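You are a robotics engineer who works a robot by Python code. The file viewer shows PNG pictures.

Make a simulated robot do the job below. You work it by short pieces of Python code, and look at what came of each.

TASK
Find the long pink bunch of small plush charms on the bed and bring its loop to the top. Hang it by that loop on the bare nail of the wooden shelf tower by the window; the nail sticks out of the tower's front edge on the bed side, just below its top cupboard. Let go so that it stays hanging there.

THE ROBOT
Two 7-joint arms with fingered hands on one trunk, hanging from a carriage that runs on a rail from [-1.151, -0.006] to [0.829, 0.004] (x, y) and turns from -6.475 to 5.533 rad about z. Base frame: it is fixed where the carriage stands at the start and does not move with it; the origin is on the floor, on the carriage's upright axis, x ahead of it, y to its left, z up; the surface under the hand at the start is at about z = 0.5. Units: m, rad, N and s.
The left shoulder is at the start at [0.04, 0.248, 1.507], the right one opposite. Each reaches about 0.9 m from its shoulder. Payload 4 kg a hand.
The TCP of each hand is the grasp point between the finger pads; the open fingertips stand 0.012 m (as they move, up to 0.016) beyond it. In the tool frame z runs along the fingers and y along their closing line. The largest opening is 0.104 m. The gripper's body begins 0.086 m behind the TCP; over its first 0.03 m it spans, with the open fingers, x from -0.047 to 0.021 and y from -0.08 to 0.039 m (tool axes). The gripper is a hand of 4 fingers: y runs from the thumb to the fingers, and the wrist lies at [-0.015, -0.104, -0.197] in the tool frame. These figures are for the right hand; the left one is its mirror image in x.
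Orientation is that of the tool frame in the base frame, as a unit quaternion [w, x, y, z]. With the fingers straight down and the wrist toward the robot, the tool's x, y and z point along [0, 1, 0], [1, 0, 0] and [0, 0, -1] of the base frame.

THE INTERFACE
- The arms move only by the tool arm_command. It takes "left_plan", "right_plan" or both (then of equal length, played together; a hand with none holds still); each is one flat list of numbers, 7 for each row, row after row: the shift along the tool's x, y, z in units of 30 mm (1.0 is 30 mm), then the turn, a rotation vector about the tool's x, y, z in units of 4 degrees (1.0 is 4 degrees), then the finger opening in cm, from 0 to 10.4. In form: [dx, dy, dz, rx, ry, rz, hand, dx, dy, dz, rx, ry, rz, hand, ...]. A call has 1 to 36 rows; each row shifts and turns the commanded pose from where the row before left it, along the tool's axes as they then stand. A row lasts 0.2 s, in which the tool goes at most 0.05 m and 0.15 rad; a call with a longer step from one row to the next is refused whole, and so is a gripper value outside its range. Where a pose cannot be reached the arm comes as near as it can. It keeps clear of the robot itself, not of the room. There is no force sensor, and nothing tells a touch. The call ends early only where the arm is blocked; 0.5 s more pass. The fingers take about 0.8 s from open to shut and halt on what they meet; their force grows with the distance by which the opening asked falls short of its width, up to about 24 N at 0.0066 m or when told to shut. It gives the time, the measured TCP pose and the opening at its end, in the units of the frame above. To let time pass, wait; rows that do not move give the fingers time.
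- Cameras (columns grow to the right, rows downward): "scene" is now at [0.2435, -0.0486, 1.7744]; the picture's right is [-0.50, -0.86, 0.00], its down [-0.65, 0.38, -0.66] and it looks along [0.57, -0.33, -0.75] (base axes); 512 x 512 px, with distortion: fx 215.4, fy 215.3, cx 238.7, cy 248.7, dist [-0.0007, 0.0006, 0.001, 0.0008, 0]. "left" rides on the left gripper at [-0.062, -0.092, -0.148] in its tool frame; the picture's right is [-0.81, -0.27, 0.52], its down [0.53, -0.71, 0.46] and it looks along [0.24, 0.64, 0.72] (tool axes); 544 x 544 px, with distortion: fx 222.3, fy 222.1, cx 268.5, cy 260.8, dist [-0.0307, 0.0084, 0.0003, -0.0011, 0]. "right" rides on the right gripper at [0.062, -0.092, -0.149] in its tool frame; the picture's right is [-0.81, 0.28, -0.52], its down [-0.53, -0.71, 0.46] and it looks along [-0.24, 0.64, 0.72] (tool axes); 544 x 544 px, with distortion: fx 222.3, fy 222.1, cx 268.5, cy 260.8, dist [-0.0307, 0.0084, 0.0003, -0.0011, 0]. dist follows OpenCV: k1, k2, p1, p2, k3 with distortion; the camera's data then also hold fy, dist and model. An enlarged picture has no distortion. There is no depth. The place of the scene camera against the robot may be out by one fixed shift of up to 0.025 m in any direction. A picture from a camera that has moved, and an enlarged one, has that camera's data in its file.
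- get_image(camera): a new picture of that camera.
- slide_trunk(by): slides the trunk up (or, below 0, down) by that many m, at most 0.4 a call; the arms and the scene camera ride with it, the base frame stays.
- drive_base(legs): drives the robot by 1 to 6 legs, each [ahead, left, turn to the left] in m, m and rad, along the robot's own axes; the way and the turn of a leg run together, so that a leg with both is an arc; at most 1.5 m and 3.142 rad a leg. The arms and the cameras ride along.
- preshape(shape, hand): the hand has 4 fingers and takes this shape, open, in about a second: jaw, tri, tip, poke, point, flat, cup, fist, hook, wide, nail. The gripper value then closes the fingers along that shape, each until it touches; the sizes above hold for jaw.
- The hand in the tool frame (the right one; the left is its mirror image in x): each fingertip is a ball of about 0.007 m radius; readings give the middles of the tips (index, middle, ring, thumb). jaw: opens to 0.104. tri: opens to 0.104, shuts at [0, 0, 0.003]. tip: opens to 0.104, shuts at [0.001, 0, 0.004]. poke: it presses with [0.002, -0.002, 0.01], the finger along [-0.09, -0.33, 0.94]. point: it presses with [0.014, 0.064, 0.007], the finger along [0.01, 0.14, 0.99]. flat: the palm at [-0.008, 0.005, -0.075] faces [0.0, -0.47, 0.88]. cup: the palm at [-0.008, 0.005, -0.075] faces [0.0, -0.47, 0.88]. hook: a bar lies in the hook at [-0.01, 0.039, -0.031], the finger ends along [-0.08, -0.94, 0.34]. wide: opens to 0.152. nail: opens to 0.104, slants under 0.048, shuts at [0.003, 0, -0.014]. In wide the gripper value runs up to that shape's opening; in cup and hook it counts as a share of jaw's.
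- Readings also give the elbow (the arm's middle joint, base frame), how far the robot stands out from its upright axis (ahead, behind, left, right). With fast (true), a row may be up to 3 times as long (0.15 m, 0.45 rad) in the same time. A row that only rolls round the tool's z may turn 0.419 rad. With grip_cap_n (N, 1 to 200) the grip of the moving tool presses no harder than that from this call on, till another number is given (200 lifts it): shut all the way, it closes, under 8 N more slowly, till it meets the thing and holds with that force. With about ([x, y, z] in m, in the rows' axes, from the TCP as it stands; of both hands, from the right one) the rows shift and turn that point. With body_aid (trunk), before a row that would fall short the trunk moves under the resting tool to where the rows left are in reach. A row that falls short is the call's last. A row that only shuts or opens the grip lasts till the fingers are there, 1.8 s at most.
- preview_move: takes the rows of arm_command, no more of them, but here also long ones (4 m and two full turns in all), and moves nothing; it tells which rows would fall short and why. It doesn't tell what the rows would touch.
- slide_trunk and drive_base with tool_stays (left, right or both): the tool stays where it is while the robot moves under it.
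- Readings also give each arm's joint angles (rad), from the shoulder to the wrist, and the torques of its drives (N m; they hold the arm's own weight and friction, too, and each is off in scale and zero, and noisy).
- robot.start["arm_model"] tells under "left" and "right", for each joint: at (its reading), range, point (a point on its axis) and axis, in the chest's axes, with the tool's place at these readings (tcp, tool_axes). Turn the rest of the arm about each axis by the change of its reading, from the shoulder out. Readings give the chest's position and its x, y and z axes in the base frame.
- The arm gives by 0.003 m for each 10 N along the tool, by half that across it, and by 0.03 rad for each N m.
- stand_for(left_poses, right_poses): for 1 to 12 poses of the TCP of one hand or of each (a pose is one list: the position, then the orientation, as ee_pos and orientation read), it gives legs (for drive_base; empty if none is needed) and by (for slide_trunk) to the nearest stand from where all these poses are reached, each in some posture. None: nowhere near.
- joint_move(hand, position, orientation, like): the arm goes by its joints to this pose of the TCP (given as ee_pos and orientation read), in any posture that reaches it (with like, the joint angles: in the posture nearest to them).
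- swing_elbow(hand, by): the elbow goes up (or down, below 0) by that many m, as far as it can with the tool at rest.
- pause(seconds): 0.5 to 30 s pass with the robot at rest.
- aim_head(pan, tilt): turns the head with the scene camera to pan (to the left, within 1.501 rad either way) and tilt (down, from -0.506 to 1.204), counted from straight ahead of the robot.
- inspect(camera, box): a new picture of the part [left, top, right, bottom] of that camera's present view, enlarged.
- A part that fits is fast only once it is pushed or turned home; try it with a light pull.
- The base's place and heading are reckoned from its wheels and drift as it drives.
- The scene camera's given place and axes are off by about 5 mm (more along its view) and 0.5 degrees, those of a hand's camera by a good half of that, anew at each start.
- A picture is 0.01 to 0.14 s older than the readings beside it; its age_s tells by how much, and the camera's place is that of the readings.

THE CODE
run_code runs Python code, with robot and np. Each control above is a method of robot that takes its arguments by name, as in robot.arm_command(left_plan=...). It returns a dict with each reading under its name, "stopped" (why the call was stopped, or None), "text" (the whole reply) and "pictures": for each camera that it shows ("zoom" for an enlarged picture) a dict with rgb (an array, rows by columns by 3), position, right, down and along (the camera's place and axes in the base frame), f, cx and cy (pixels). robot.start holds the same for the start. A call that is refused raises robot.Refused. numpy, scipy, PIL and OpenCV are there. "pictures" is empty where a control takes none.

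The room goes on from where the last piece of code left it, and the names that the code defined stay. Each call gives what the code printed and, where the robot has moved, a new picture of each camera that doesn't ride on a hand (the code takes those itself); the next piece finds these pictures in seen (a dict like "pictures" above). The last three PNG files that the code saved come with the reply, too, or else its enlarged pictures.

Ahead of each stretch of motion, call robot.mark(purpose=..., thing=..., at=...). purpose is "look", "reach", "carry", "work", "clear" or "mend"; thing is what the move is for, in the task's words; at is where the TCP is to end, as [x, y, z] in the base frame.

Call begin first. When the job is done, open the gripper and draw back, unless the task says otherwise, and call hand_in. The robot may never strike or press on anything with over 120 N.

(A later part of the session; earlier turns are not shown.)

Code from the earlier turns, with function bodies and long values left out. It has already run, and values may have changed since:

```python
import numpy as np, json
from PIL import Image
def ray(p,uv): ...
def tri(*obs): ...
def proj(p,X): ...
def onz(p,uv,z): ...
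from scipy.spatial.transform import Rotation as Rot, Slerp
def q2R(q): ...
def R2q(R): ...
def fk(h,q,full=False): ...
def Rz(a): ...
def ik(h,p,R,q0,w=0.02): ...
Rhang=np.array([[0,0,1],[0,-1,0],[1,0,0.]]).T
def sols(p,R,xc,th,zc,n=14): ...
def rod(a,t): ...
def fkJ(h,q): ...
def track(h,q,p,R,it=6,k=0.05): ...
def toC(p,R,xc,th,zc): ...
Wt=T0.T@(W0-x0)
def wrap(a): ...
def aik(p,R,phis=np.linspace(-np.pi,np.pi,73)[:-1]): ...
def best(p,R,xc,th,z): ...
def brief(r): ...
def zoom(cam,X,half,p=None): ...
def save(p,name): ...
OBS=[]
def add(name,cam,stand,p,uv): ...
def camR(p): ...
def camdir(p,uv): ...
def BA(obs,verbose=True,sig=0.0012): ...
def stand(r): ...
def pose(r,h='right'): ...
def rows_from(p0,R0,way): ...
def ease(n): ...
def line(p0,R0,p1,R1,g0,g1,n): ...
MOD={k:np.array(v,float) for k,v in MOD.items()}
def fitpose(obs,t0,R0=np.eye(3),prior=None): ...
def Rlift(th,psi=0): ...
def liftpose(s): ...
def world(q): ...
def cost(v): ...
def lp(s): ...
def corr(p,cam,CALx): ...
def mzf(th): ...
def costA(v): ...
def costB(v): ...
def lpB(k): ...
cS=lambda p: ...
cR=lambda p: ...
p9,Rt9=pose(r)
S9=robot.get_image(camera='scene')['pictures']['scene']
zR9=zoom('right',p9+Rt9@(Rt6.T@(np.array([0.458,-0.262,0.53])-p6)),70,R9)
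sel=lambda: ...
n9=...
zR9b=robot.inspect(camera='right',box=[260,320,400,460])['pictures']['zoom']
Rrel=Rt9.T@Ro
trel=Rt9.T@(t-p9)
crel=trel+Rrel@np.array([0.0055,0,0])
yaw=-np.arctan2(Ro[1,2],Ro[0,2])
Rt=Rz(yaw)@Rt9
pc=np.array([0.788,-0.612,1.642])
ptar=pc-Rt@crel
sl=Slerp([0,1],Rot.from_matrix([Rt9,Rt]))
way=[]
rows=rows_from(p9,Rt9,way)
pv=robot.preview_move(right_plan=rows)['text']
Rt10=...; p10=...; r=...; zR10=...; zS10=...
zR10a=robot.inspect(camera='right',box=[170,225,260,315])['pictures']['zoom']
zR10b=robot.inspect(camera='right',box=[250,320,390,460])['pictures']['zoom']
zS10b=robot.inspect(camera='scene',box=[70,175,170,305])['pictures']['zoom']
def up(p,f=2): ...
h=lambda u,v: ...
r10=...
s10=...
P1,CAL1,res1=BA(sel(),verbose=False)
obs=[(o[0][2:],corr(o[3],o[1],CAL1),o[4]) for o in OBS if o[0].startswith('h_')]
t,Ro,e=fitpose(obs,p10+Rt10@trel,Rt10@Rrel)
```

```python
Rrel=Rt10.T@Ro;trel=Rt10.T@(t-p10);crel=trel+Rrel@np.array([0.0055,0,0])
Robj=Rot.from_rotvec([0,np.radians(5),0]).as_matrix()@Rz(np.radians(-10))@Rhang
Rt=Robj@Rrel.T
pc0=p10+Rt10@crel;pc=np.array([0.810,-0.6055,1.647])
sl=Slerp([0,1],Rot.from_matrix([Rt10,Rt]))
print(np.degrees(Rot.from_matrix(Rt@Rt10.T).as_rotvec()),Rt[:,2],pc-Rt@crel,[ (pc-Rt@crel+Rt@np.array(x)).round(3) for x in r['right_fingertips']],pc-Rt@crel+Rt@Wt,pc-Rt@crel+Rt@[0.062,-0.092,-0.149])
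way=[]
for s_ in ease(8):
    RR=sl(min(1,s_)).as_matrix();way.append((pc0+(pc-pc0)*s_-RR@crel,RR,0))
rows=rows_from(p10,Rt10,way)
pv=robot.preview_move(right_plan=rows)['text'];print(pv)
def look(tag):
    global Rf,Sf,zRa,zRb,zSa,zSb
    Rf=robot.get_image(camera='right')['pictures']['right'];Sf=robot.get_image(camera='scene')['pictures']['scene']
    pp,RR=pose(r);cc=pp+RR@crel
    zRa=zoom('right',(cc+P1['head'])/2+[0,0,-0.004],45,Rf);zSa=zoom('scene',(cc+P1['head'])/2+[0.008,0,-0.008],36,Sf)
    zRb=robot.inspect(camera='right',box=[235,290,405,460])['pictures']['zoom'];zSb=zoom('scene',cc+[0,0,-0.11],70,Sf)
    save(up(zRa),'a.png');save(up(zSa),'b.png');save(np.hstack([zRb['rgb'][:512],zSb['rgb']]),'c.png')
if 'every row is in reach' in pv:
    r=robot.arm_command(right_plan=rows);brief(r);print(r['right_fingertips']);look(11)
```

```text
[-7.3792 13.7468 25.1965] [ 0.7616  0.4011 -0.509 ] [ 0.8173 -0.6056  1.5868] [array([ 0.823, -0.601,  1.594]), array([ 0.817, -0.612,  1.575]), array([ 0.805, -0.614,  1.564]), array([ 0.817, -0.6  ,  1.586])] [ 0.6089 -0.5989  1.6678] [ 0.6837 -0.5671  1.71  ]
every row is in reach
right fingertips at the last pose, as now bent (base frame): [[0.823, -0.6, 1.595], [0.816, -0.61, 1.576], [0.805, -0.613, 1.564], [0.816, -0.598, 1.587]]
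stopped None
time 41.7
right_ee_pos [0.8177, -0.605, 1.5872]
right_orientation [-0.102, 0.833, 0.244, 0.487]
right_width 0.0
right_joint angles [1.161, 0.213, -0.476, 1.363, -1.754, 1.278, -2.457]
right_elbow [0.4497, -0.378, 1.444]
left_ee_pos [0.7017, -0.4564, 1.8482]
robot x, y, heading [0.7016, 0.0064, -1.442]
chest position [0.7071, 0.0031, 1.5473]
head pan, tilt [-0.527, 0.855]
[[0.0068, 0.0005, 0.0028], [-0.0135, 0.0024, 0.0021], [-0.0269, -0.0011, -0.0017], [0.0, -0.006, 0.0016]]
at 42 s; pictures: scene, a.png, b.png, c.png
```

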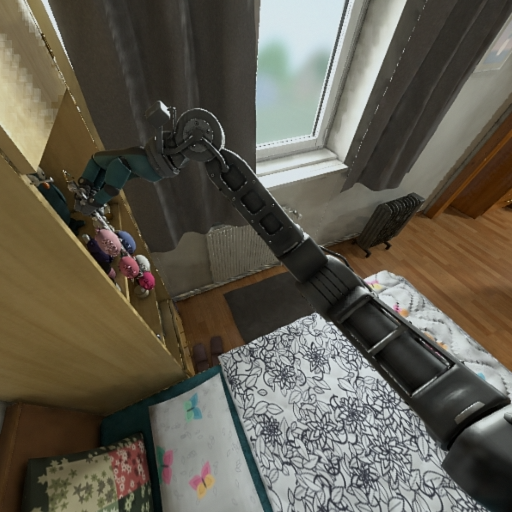

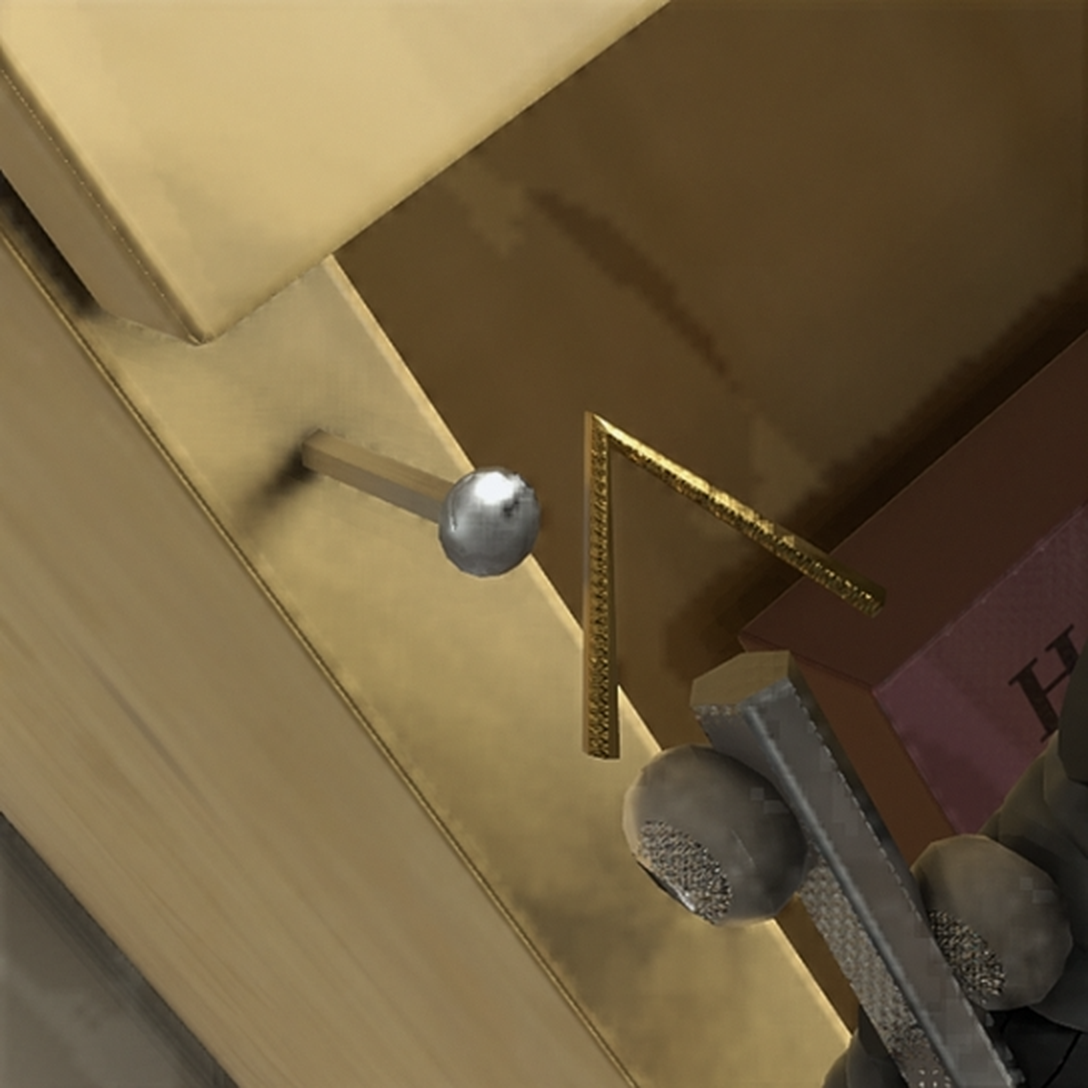

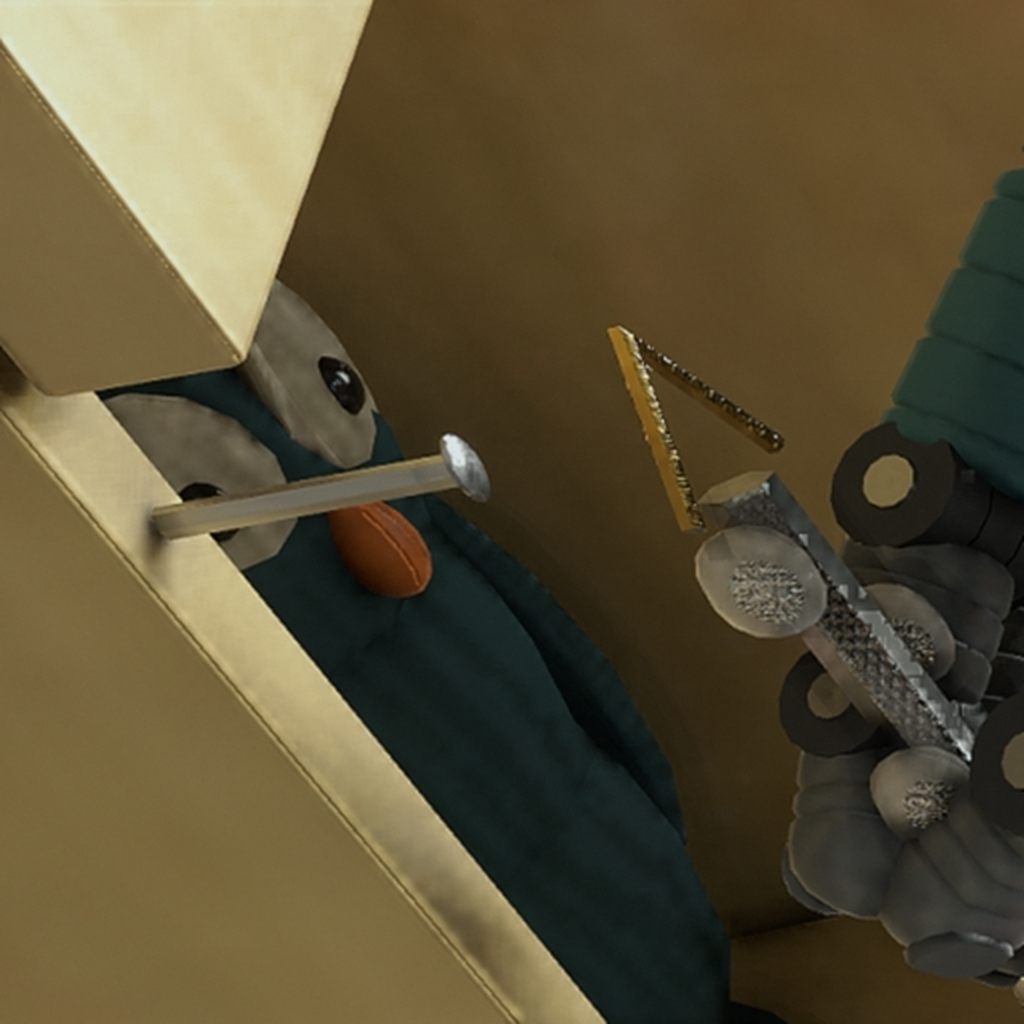

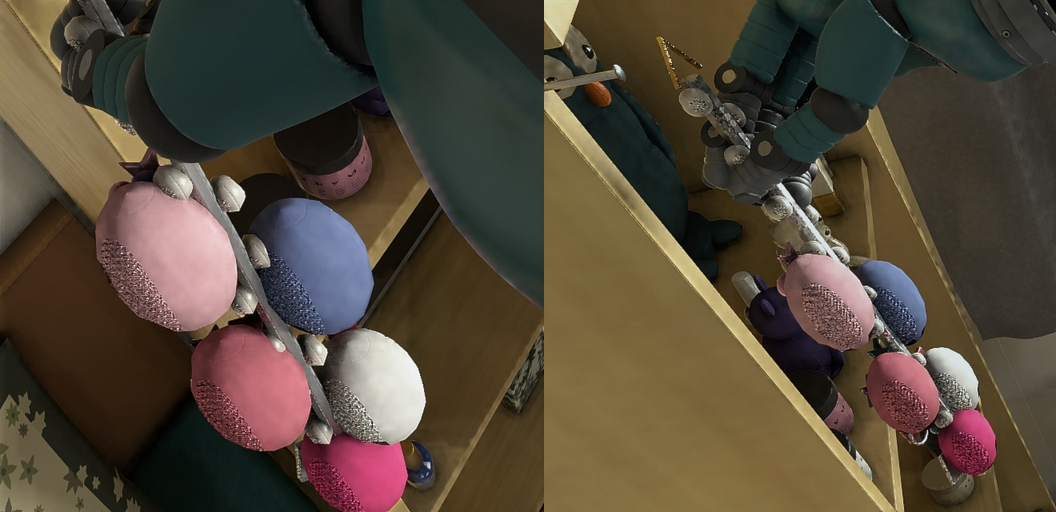

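```python
zR11,zS11,zR11b,zS11b=zRa,zSa,zRb,zSb;p11,Rt11=pose(r)
r11={'head':h(490,521),'root':h(314,450),'door':h(200,341),'i_apex':h(594,417),'i_endA':h(601,753),'i_endB':h(879,604),'i_strandtip':h(742,680),'i_bead_top':h(714,835),'i_bead_top2':h(985,921)}
s11={'head':h(465,467),'root':h(160,523),'door':h(240,361),'i_apex':h(618,329),'i_endA':h(693,527),'i_endB':h(779,443),'i_strandtip':h(736,488),'i_bead_top':h(761,582)}
for k in r11: add(k,'right',1,zR11,r11[k])
for k in s11: add(k,'scene',1,zS11,s11[k])
add('i_bead0','right',1,zR11b,(319,431));add('i_bead0','scene',1,zS11b,(944-544,418))
add('i_b7','right',1,zR11b,(173,182));add('i_b7','scene',1,zS11b,(813-544,251))
P1,CAL1,res1=BA(sel(),verbose=False);print(CAL1,np.sqrt((res1**2).mean()))
def anchor(p,cam,X,uv):
    q=corr(p,cam,CAL1);o,d=ray(q,uv);v=X-o;q['position']=o+(v-d*(v@d));return q
def measure(zr,zs,rr,ss,ref='head',extra=()):
    a=anchor(zr,'right',P1[ref],rr[ref]);b=anchor(zs,'scene',P1[ref],ss[ref]);out={}
    for k in rr:
        if k in ss:
            X,e=tri((a,rr[k]),(b,ss[k]));out[k]=X;print(k,((X-P1['head'])*1000).round(1),e)
    return out,a,b
print(P1['head'],P1['root'])
M11,a11,b11=measure(zR11,zS11,r11,s11)
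obs=[(k[2:],a11,v) for k,v in r11.items() if k[:2]=='i_']+[(k[2:],b11,v) for k,v in s11.items() if k[:2]=='i_']
t,Ro,e=fitpose(obs,p11+Rt11@trel,Rt11@Rrel)
print(Rt11.T@(t-p11),np.degrees(Rot.from_matrix(Rt11.T@Ro).as_rotvec()),e,'axis',Ro[:,0],'normal',Ro[:,2])
print('centre',((t+0.0055*Ro[:,0]-P1['head'])*1000).round(1))
ax=P1['i_strandtip']-(P1['i_bead0']+0.007*Ro[:,1]);print('long axis',ax/np.linalg.norm(ax),np.linalg.norm(ax))
for tp in r['right_fingertips']: print(p11+Rt11@np.array(tp),Ro.T@(p11+Rt11@np.array(tp)-t))
# sizes
d=np.linalg.norm(P1['head']-a11['position']);
ang=lambda p,u,v:np.arccos(ray(p,u)[1]@ray(p,v)[1])
print('head dia',d*ang(a11,h(498,466),h(482,577)),'shaft',d*1.13*ang(a11,h(385,455),h(368,495)),'wire',0.9*d*ang(a11,h(583,640),h(617,640)))
```

```text
[[ 0.0016  0.0023  0.0032 -0.0043  0.0006  0.0007]
 [ 0.      0.     -0.      0.      0.     -0.    ]
 [-0.0059  0.0108 -0.0003 -0.0038 -0.0042  0.0019]] 0.0012003020375560014
[ 0.831  -0.6071  1.6456] [ 0.8573 -0.6069  1.6457]
head [ 0. -0. -0.] [0.0, 0.0]
root [26.3  0.2  0.1] [0.0001, 0.0001]
door [ 8.5  6.2 16.7] [0.0, 0.0]
i_apex [-18.7  -2.8   9.5] [0.0, 0.0]
i_endA [-17.3   6.9  -7.2] [0.0, 0.0]
i_endB [-23.7  -9.5  -8. ] [0.0, 0.0]
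i_strandtip [-20.2  -1.5  -8. ] [0.0, 0.0]
i_bead_top [-19.    4.6 -15.4] [0.0001, 0.0001]
[ 0.0392  0.003  -0.0321] [-37.405   22.2258  23.1059] 0.5465723683692445 axis [ 0.1125 -0.1312  0.9849] normal [ 0.9713 -0.1944 -0.1369]
centre [-19.6  -2.3  -2.8]
long axis [ 0.1099 -0.0775  0.9909] 0.22838659039130632
[ 0.8229 -0.6022  1.5917] [-0.0445 -0.0039  0.0167]
[ 0.815  -0.6104  1.5747] [-0.0611  0.0074  0.013 ]
[ 0.8049 -0.613   1.5648] [-0.0715  0.0131  0.0051]
[ 0.8159 -0.5992  1.586 ] [-0.0513 -0.0048  0.0102]
head dia 0.006768510489540793 shaft 0.002937142004910102 wire 0.0018437490255385001
at 42 s; pictures: none, as the robot has not moved
```

```python
crel=Rt11.T@(0.33*M11['i_apex']+0.67*M11['i_strandtip']-p11)
def shift(d,n,g=0,prof=None):
    pp,RR=pose(r);s_=np.r_[0,ease(n)];rows=[]
    for ds in np.diff(s_): rows+=[*map(float,RR.T@np.array(d)*ds/0.03),0,0,0,g]
    return rows
r=robot.arm_command(right_plan=shift([0.0135,0.0019,0.0026],3));brief(r);print(r['right_fingertips']);look(12)
print(np.array(r['right_ee_pos'])-p11)
```

```text
stopped None
time 42.7
right_ee_pos [0.8318, -0.6031, 1.5899]
right_orientation [-0.103, 0.833, 0.243, 0.487]
right_width 0.0
right_joint angles [1.185, 0.209, -0.518, 1.353, -1.745, 1.244, -2.438]
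right_elbow [0.4546, -0.3782, 1.4533]
left_ee_pos [0.7016, -0.4564, 1.8481]
robot x, y, heading [0.7016, 0.0064, -1.442]
chest position [0.707, 0.0032, 1.5474]
head pan, tilt [-0.527, 0.855]
[[0.0068, 0.0005, 0.0028], [-0.0135, 0.0024, 0.0021], [-0.0265, -0.0004, -0.0018], [0.0008, -0.0044, 0.0022]]
[0.0141 0.0019 0.0027]
at 43 s; pictures: scene, a.png, b.png, c.png
```

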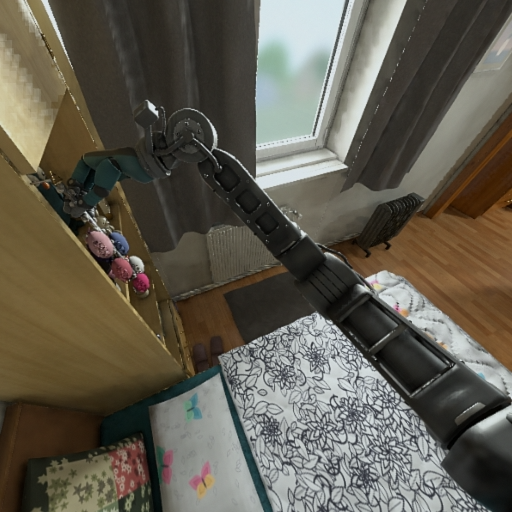

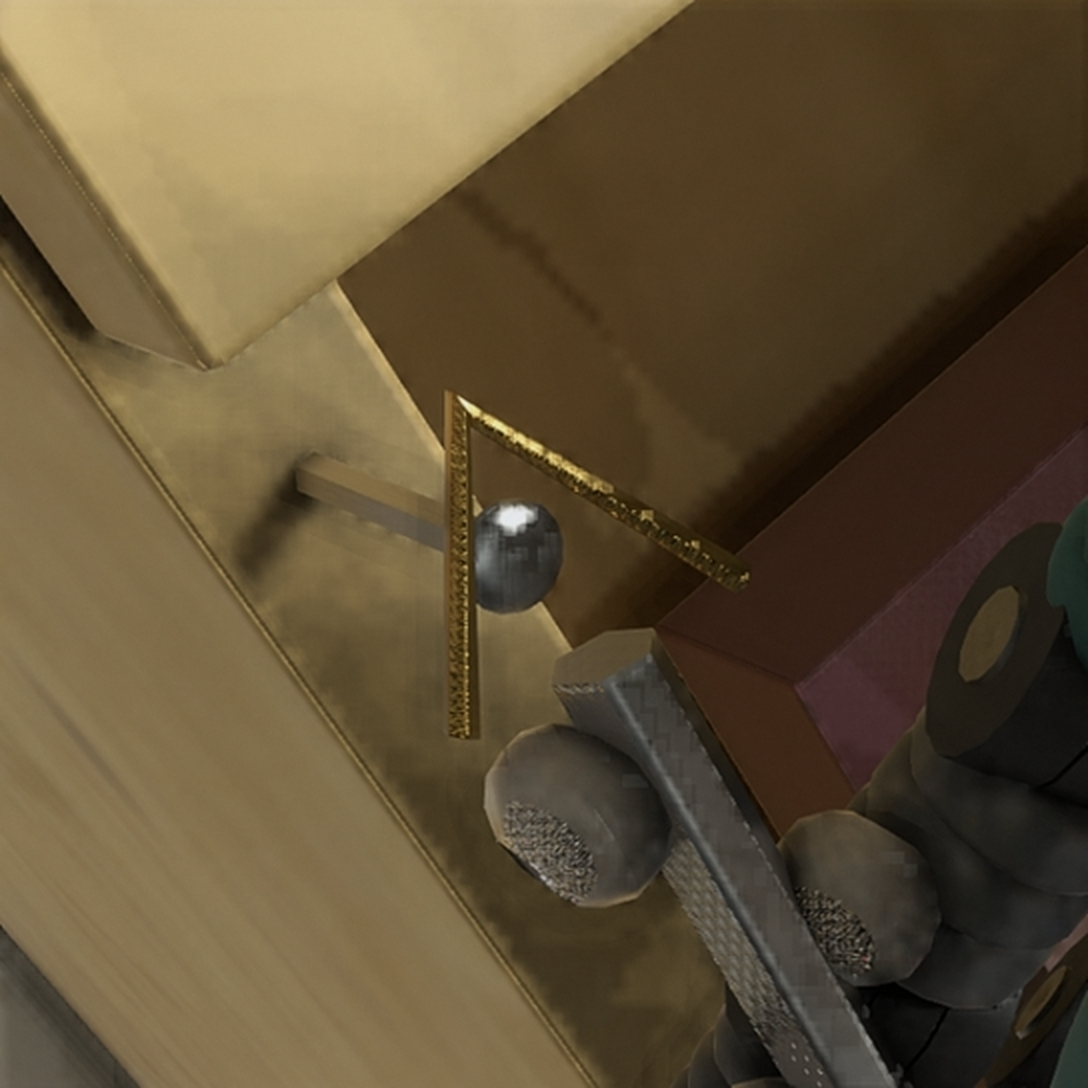

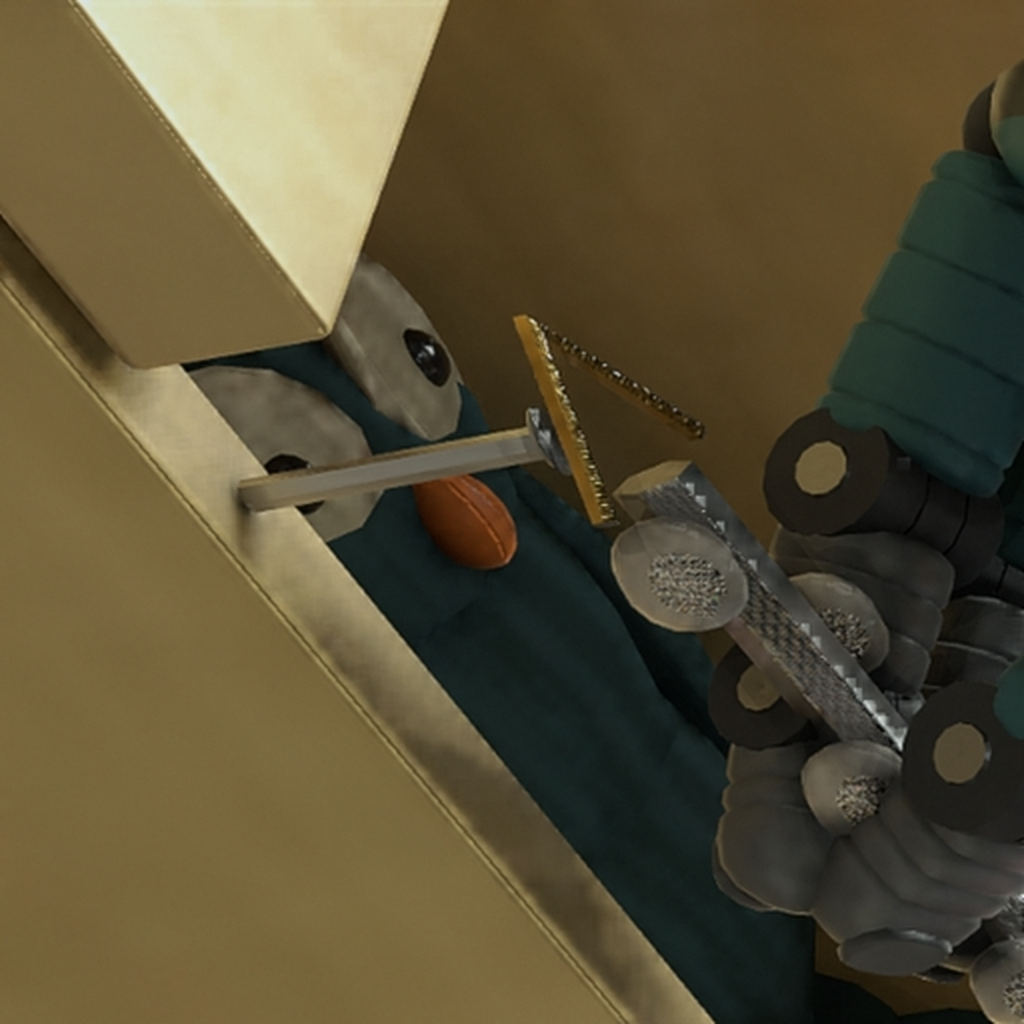

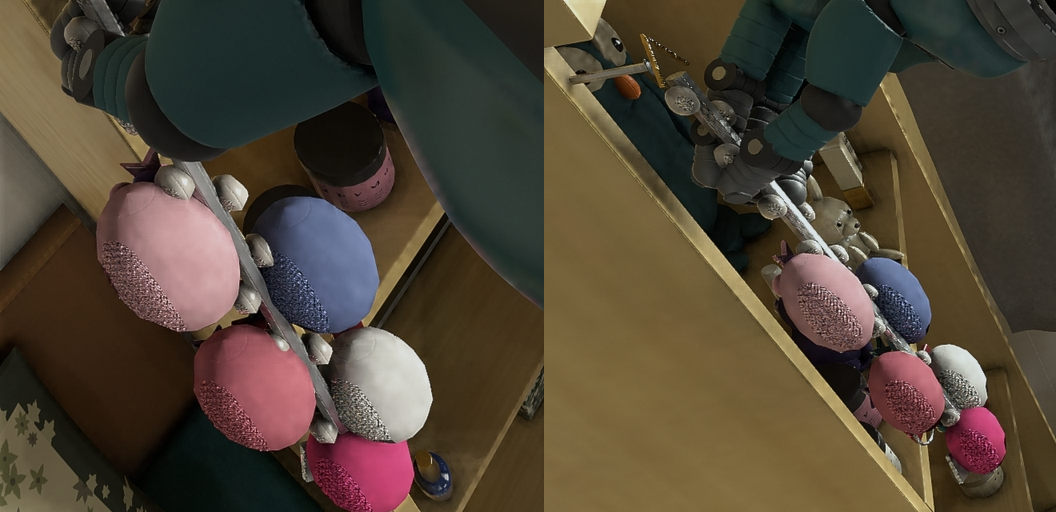

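```python
zR12,zS12=zRa,zSa;p12,Rt12=pose(r)
r12={'head':h(511,556),'root':h(308,473),'door':h(211,364),'i_apex':h(454,396),'i_endA':h(463,736),'i_endB':h(744,579),'i_strandtip':h(606,659),'i_bead_top':h(578,815)}
s12={'head':h(550,440),'root':h(245,496),'door':h(325,334),'i_apex':h(524,319),'i_endA':h(603,522),'i_endB':h(700,431),'i_strandtip':h(653,479),'i_bead_top':h(679,576)}
M12,a12,b12=measure(zR12,zS12,r12,s12,ref='root')
cen=0.33*M12['i_apex']+0.67*M12['i_strandtip'];print('centre',((cen-M12['head'])*1000).round(1),'in tool',Rt12.T@(cen-p12),crel)
for tp in r['right_fingertips']: print(p12+Rt12@np.array(tp))
```

```text
head [-0.1  0.1  0. ] [0.0001, 0.0001]
root [26.3  0.2  0.1] [0.0, 0.0]
door [ 8.5  5.9 16.5] [0.0, 0.0]
i_apex [-4.6 -0.6 11.9] [0.0001, 0.0001]
i_endA [-3.  9. -5.] [0.0, 0.0]
i_endB [-9.8 -7.5 -5.4] [0.0001, 0.0001]
i_strandtip [-6.2  0.6 -5.6] [0.0001, 0.0001]
i_bead_top [ -4.9   6.6 -13. ] [0.0002, 0.0002]
centre [-5.6  0.1  0.2] in tool [ 0.0444  0.0037 -0.0346] [ 0.0446  0.004  -0.0349]
[ 0.837  -0.6003  1.5944]
[ 0.8291 -0.6084  1.5774]
[ 0.8194 -0.6116  1.568 ]
[ 0.8316 -0.5982  1.5892]
at 43 s; pictures: none, as the robot has not moved
```

```python
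pp,RR=pose(r)
robot.mark(purpose='carry',thing='bunch of plush charms',at=list(map(float,pp+[0.0115,0.0003,-0.0065])))
offs=np.array([[0,0,0],[0.0035,0,0],[0.008,0,0],[0.011,0,-0.0003],[0.0115,0.0002,-0.0035],[0.0115,0.0003,-0.0065]])
rows=[]
for d in np.diff(offs,axis=0): rows+=[*map(float,RR.T@d/0.03),0,0,0,0]
r=robot.arm_command(right_plan=rows);brief(r);print(r['right_fingertips']);look(13)
print(np.array(r['right_ee_pos'])-pp)
```

```text
stopped None
time 44.1
right_ee_pos [0.8415, -0.6026, 1.586]
right_orientation [-0.101, 0.832, 0.244, 0.488]
right_width 0.0
right_joint angles [1.21, 0.232, -0.593, 1.344, -1.7, 1.182, -2.431]
right_elbow [0.4467, -0.3827, 1.461]
left_ee_pos [0.7016, -0.4565, 1.8484]
robot x, y, heading [0.7016, 0.0064, -1.442]
chest position [0.7069, 0.003, 1.5474]
head pan, tilt [-0.527, 0.855]
[[0.0049, 0.0012, 0.0032], [-0.0112, 0.0027, 0.0034], [-0.0267, 0.0013, -0.0006], [0.0008, -0.0044, 0.0022]]
[ 0.0097  0.0005 -0.0039]
at 44 s; pictures: scene, a.png, b.png, c.png
```

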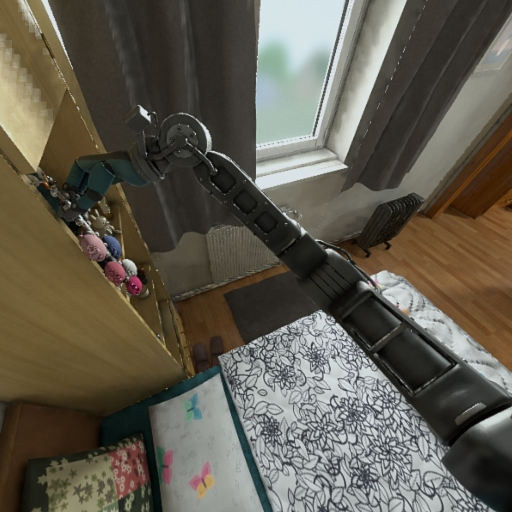

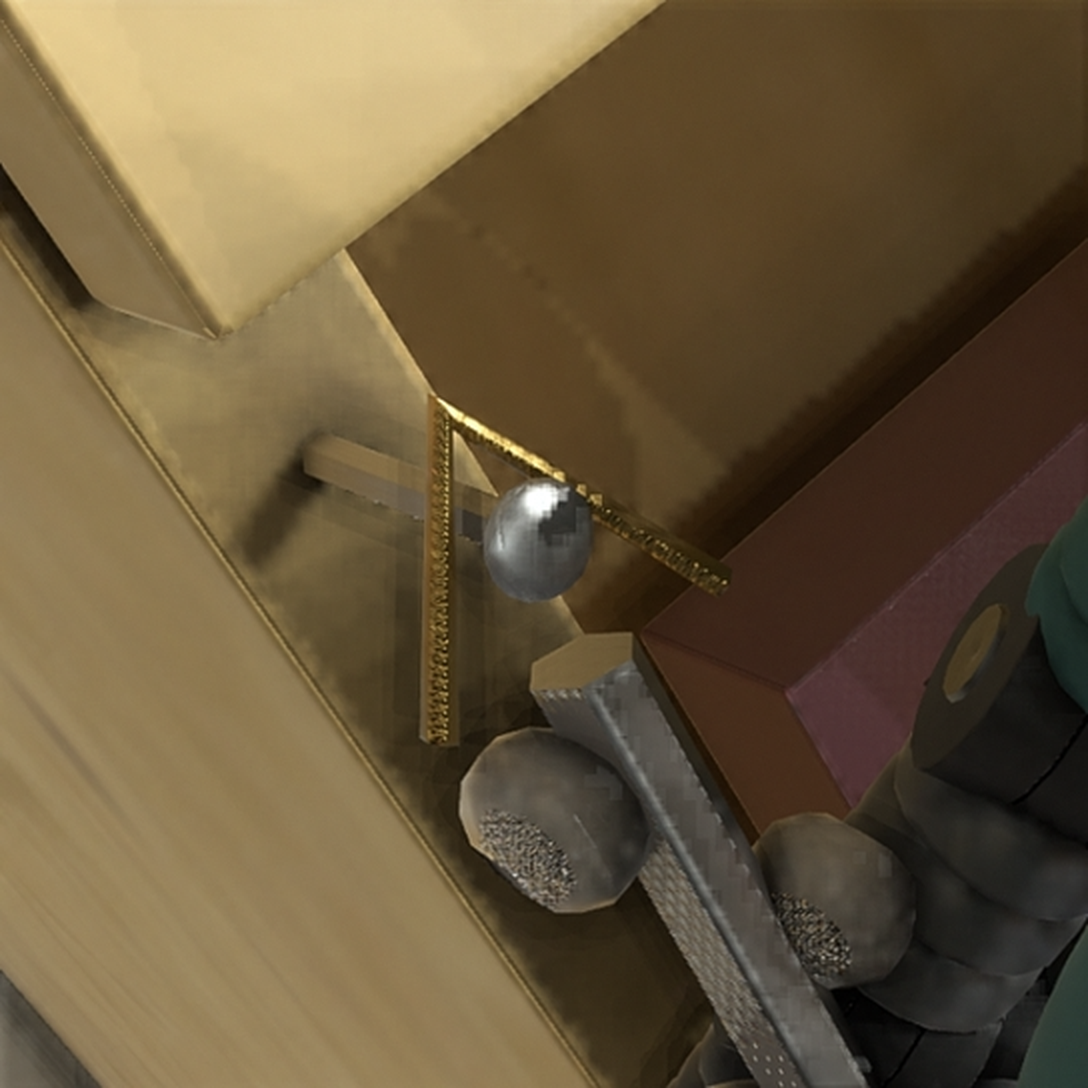

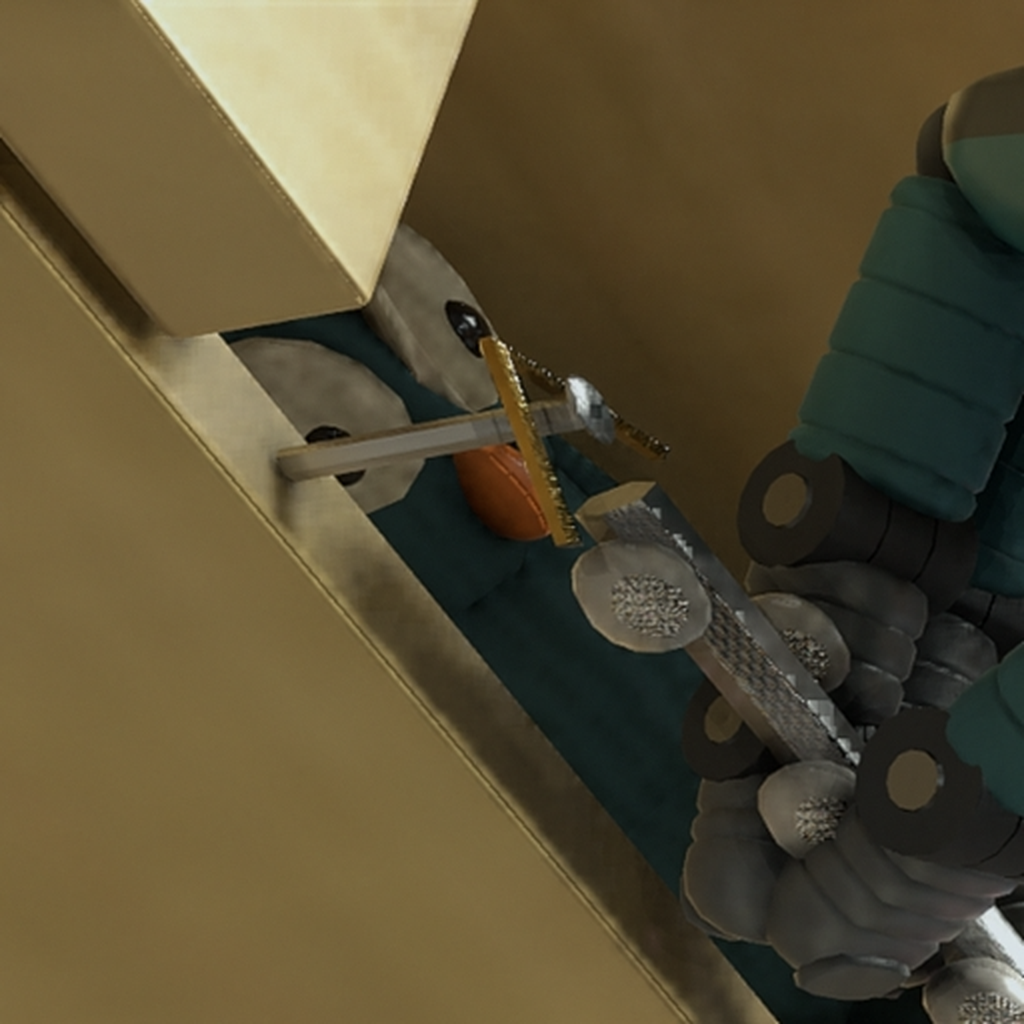

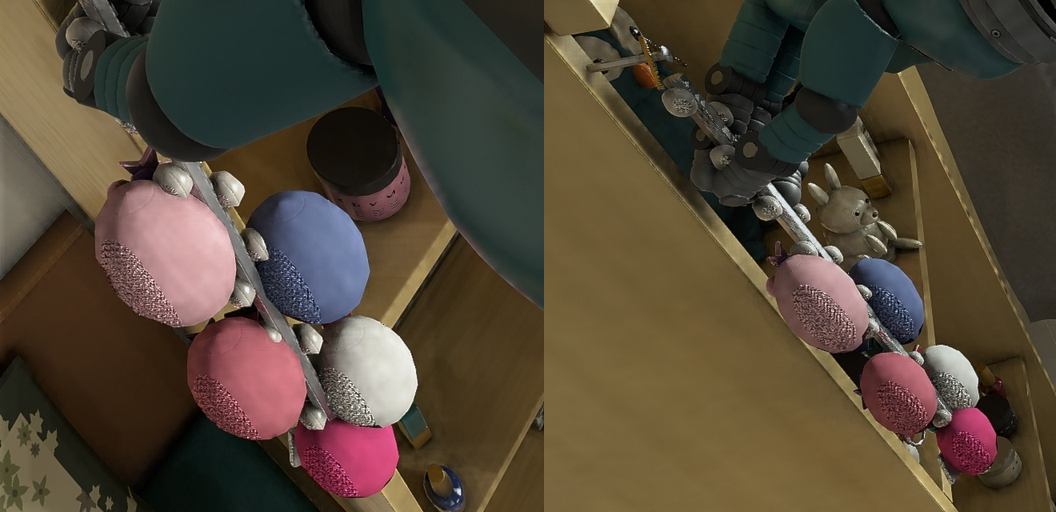

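```python
zR13,zS13=zRa,zSa;p13,Rt13=pose(r)
r13={'head':h(538,541),'root':h(316,456),'door':h(216,334),'i_apex':h(439,400),'i_endA':h(438,741),'i_endB':h(725,583),'i_strandtip':h(583,662),'i_bead_top':h(554,820)}
s13={'head':h(591,409),'root':h(286,464),'door':h(365,303),'i_apex':h(490,341),'i_endA':h(566,544),'i_endB':h(665,451),'i_strandtip':h(616,500),'i_bead_top':h(641,598)}
M13,a13,b13=measure(zR13,zS13,r13,s13)
cen=0.33*M13['i_apex']+0.67*M13['i_strandtip'];print('centre',((cen-M13['head'])*1000).round(1),'in tool',Rt13.T@(cen-p13),crel)
for tp in r['right_fingertips']: print(p13+Rt13@np.array(tp))
print(r['right_joint torques'])
print(Rt13)
```

```text
head [ 0. -0. -0.] [0.0, 0.0]
root [26.2  0.1  0.1] [0.0001, 0.0001]
door [ 8.6  5.9 16.6] [0.0, 0.0]
i_apex [ 4.3 -0.9  7.9] [0.0, 0.0]
i_endA [ 6.2  9.  -8.8] [0.0, 0.0]
i_endB [-0.5 -7.9 -9.4] [0.0, 0.0]
i_strandtip [ 3.2  0.4 -9.4] [0.0001, 0.0001]
i_bead_top [  4.6   6.4 -17. ] [0.0002, 0.0002]
centre [ 3.5 -0.  -3.7] in tool [ 0.044   0.0043 -0.0353] [ 0.0446  0.004  -0.0349]
[ 0.8465 -0.6008  1.5887]
[ 0.8409 -0.607   1.5748]
[ 0.8309 -0.6122  1.5634]
[ 0.8413 -0.5977  1.5853]
[18.36, 0.77, 4.57, 3.4, 0.13, -0.21, -0.15]
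[[ 0.4047  0.5045  0.7627]
 [ 0.3074 -0.8605  0.4062]
 [ 0.8612  0.0701 -0.5034]]
at 44 s; pictures: none, as the robot has not moved
```

```python
piv=np.array([0.8465,-0.6008,1.5887])
way=[]
for s_,dz in ((0.5,-0.0005),(1,-0.0018),(1,-0.003)):
    Q_=Rot.from_rotvec([0,np.radians(3)*s_,0]).as_matrix()
    way.append((piv+Q_@(p13-piv)+[0,0.0005*s_,dz],Q_@Rt13,0))
r=robot.arm_command(right_plan=rows_from(p13,Rt13,way));brief(r);print(r['right_fingertips'],r['right_joint torques']);look(14)
print(np.array(r['right_ee_pos'])-p13)
```

```text
stopped None
time 44.9
right_ee_pos [0.8424, -0.603, 1.585]
right_orientation [-0.109, 0.844, 0.24, 0.467]
right_width 0.0
right_joint angles [1.244, 0.23, -0.616, 1.323, -1.709, 1.216, -2.417]
right_elbow [0.4481, -0.3851, 1.468]
left_ee_pos [0.7017, -0.4567, 1.8484]
robot x, y, heading [0.7016, 0.0064, -1.442]
chest position [0.7069, 0.0028, 1.5473]
head pan, tilt [-0.527, 0.855]
[[0.0049, 0.0012, 0.0032], [-0.0112, 0.0027, 0.0034], [-0.0267, 0.0013, -0.0006], [0.0008, -0.0044, 0.0022]] [16.86, 0.68, 3.89, 2.84, -0.05, 0.13, -0.24]
[ 0.0009 -0.0004 -0.001 ]
at 45 s; pictures: scene, a.png, b.png, c.png
```

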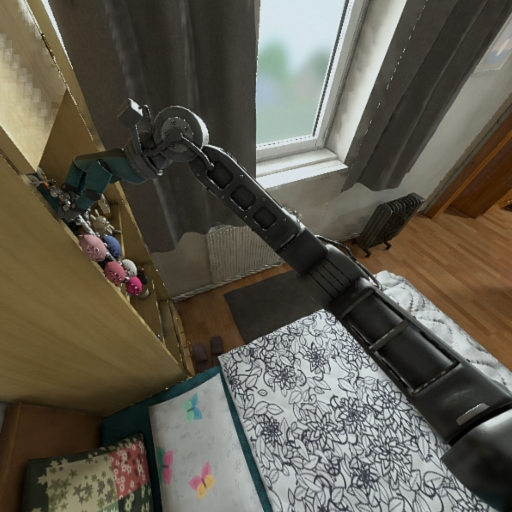

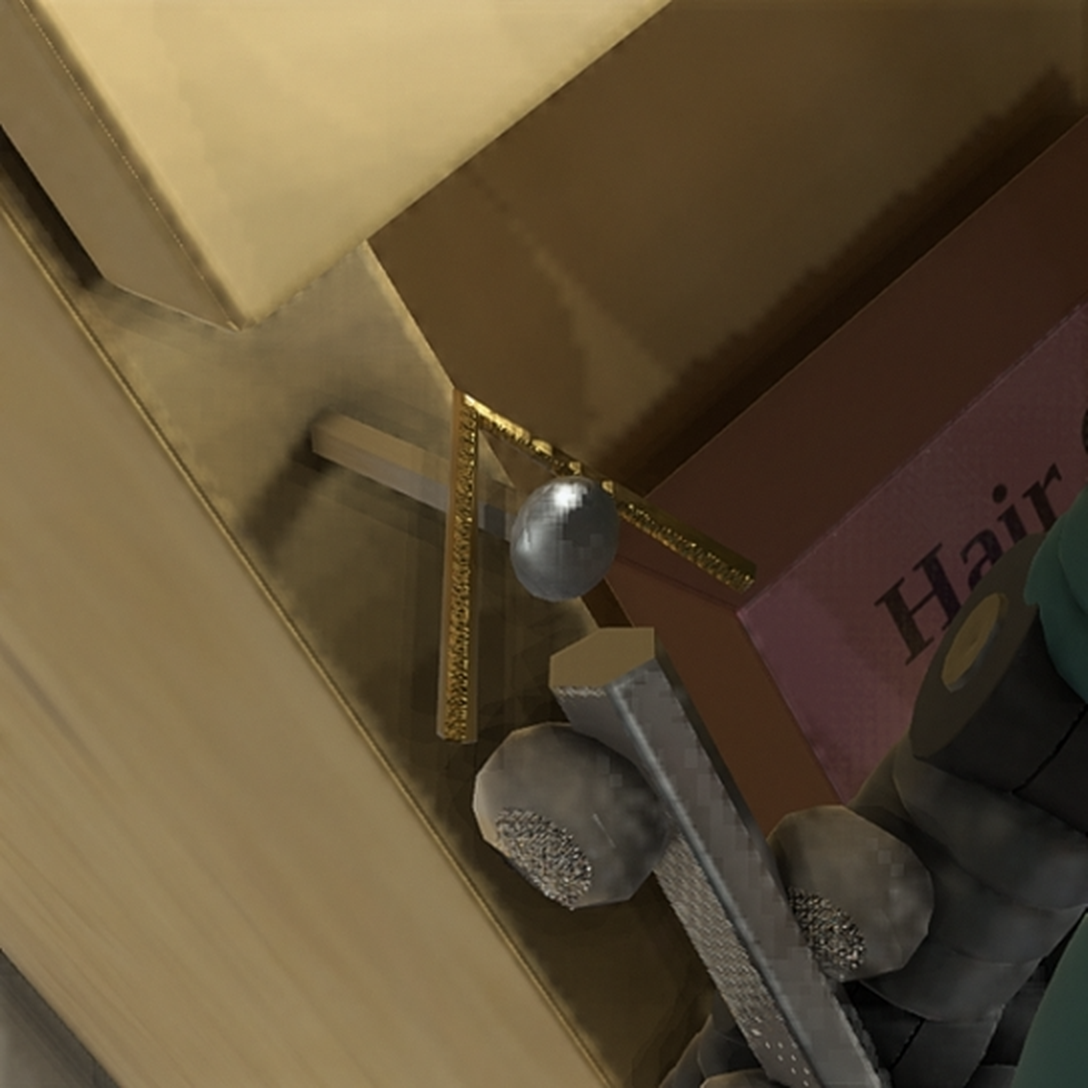

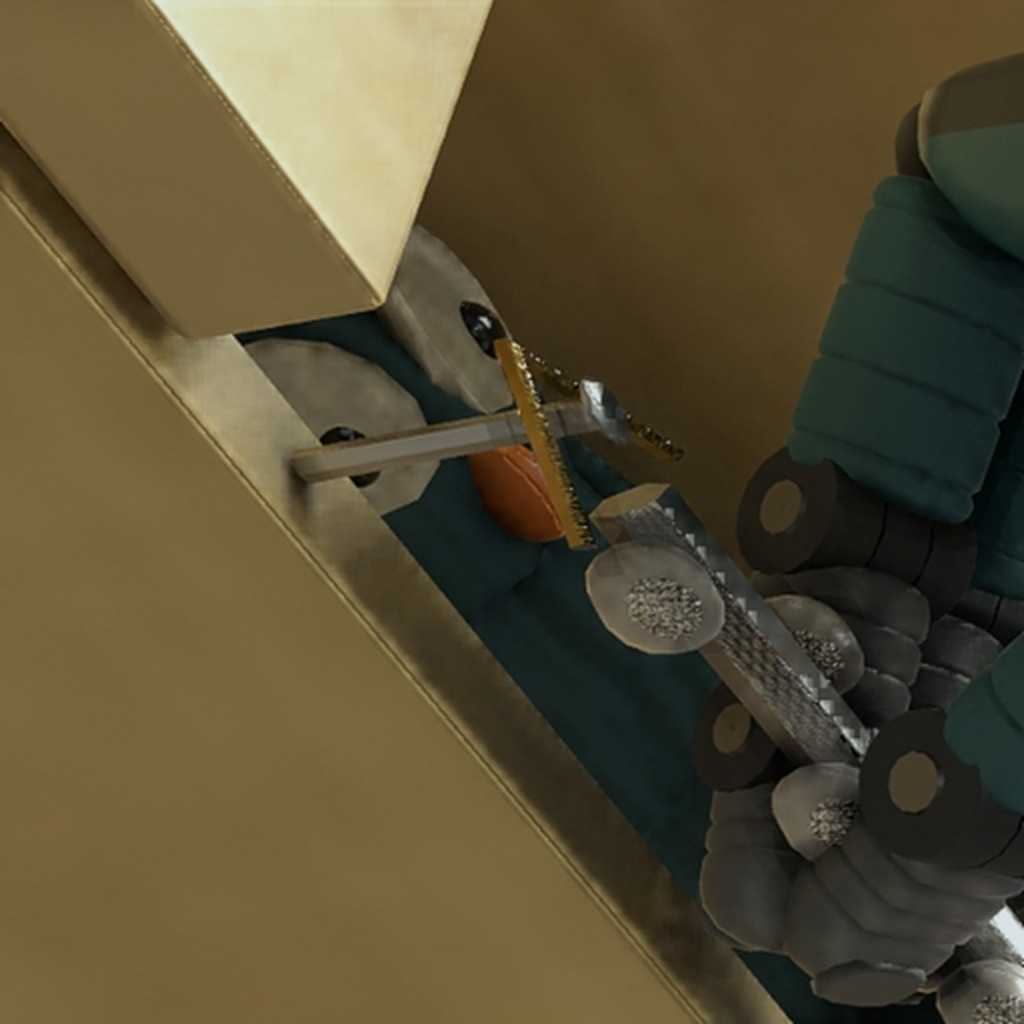

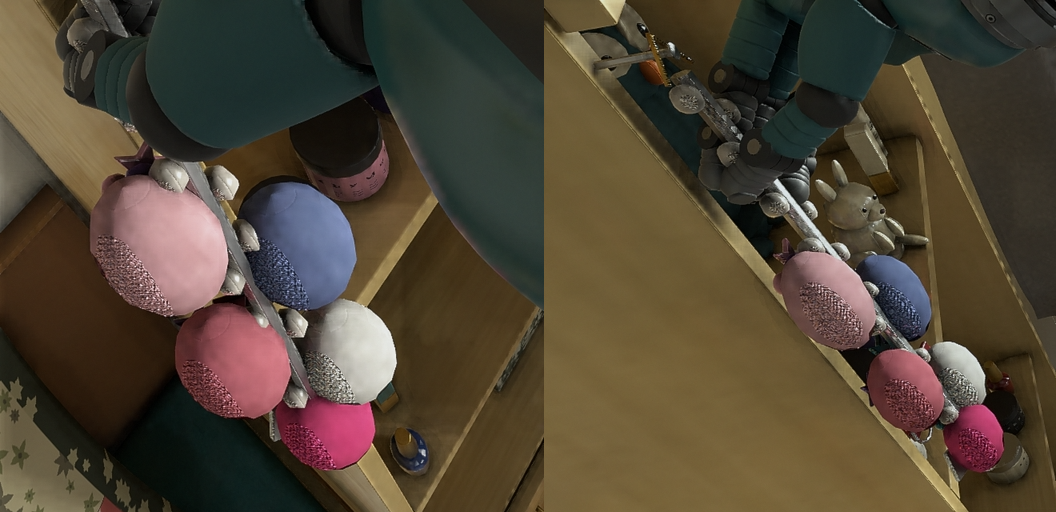

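```python
p14,Rt14=pose(r)
offs=np.array([[0,0,0],[0.0003,0,0.003],[0.002,0.0002,0.0038],[0.0035,0.0004,0.0038]])
rows=[]
for d in np.diff(offs,axis=0): rows+=[*map(float,Rt14.T@d/0.03),0,0,0,0]
r=robot.arm_command(right_plan=rows);brief(r);print(r['right_fingertips'],r['right_joint torques']);look(15)
print(np.array(r['right_ee_pos'])-p14)
```

```text
stopped None
time 45.9
right_ee_pos [0.8451, -0.6023, 1.5848]
right_orientation [-0.11, 0.845, 0.239, 0.466]
right_width 0.0
right_joint angles [1.25, 0.223, -0.621, 1.318, -1.712, 1.216, -2.414]
right_elbow [0.4499, -0.3817, 1.4691]
left_ee_pos [0.7016, -0.4565, 1.8483]
robot x, y, heading [0.7016, 0.0064, -1.442]
chest position [0.7067, 0.0031, 1.5473]
head pan, tilt [-0.527, 0.855]
[[0.0039, 0.001, 0.0019], [-0.0112, 0.0027, 0.0034], [-0.0268, 0.0017, -0.0011], [-0.0017, -0.0048, 0.0007]] [18.84, 0.09, 4.88, 3.32, 0.16, -0.86, -0.04]
[ 0.0027  0.0007 -0.0002]
at 46 s; pictures: scene, a.png, b.png, c.png
```

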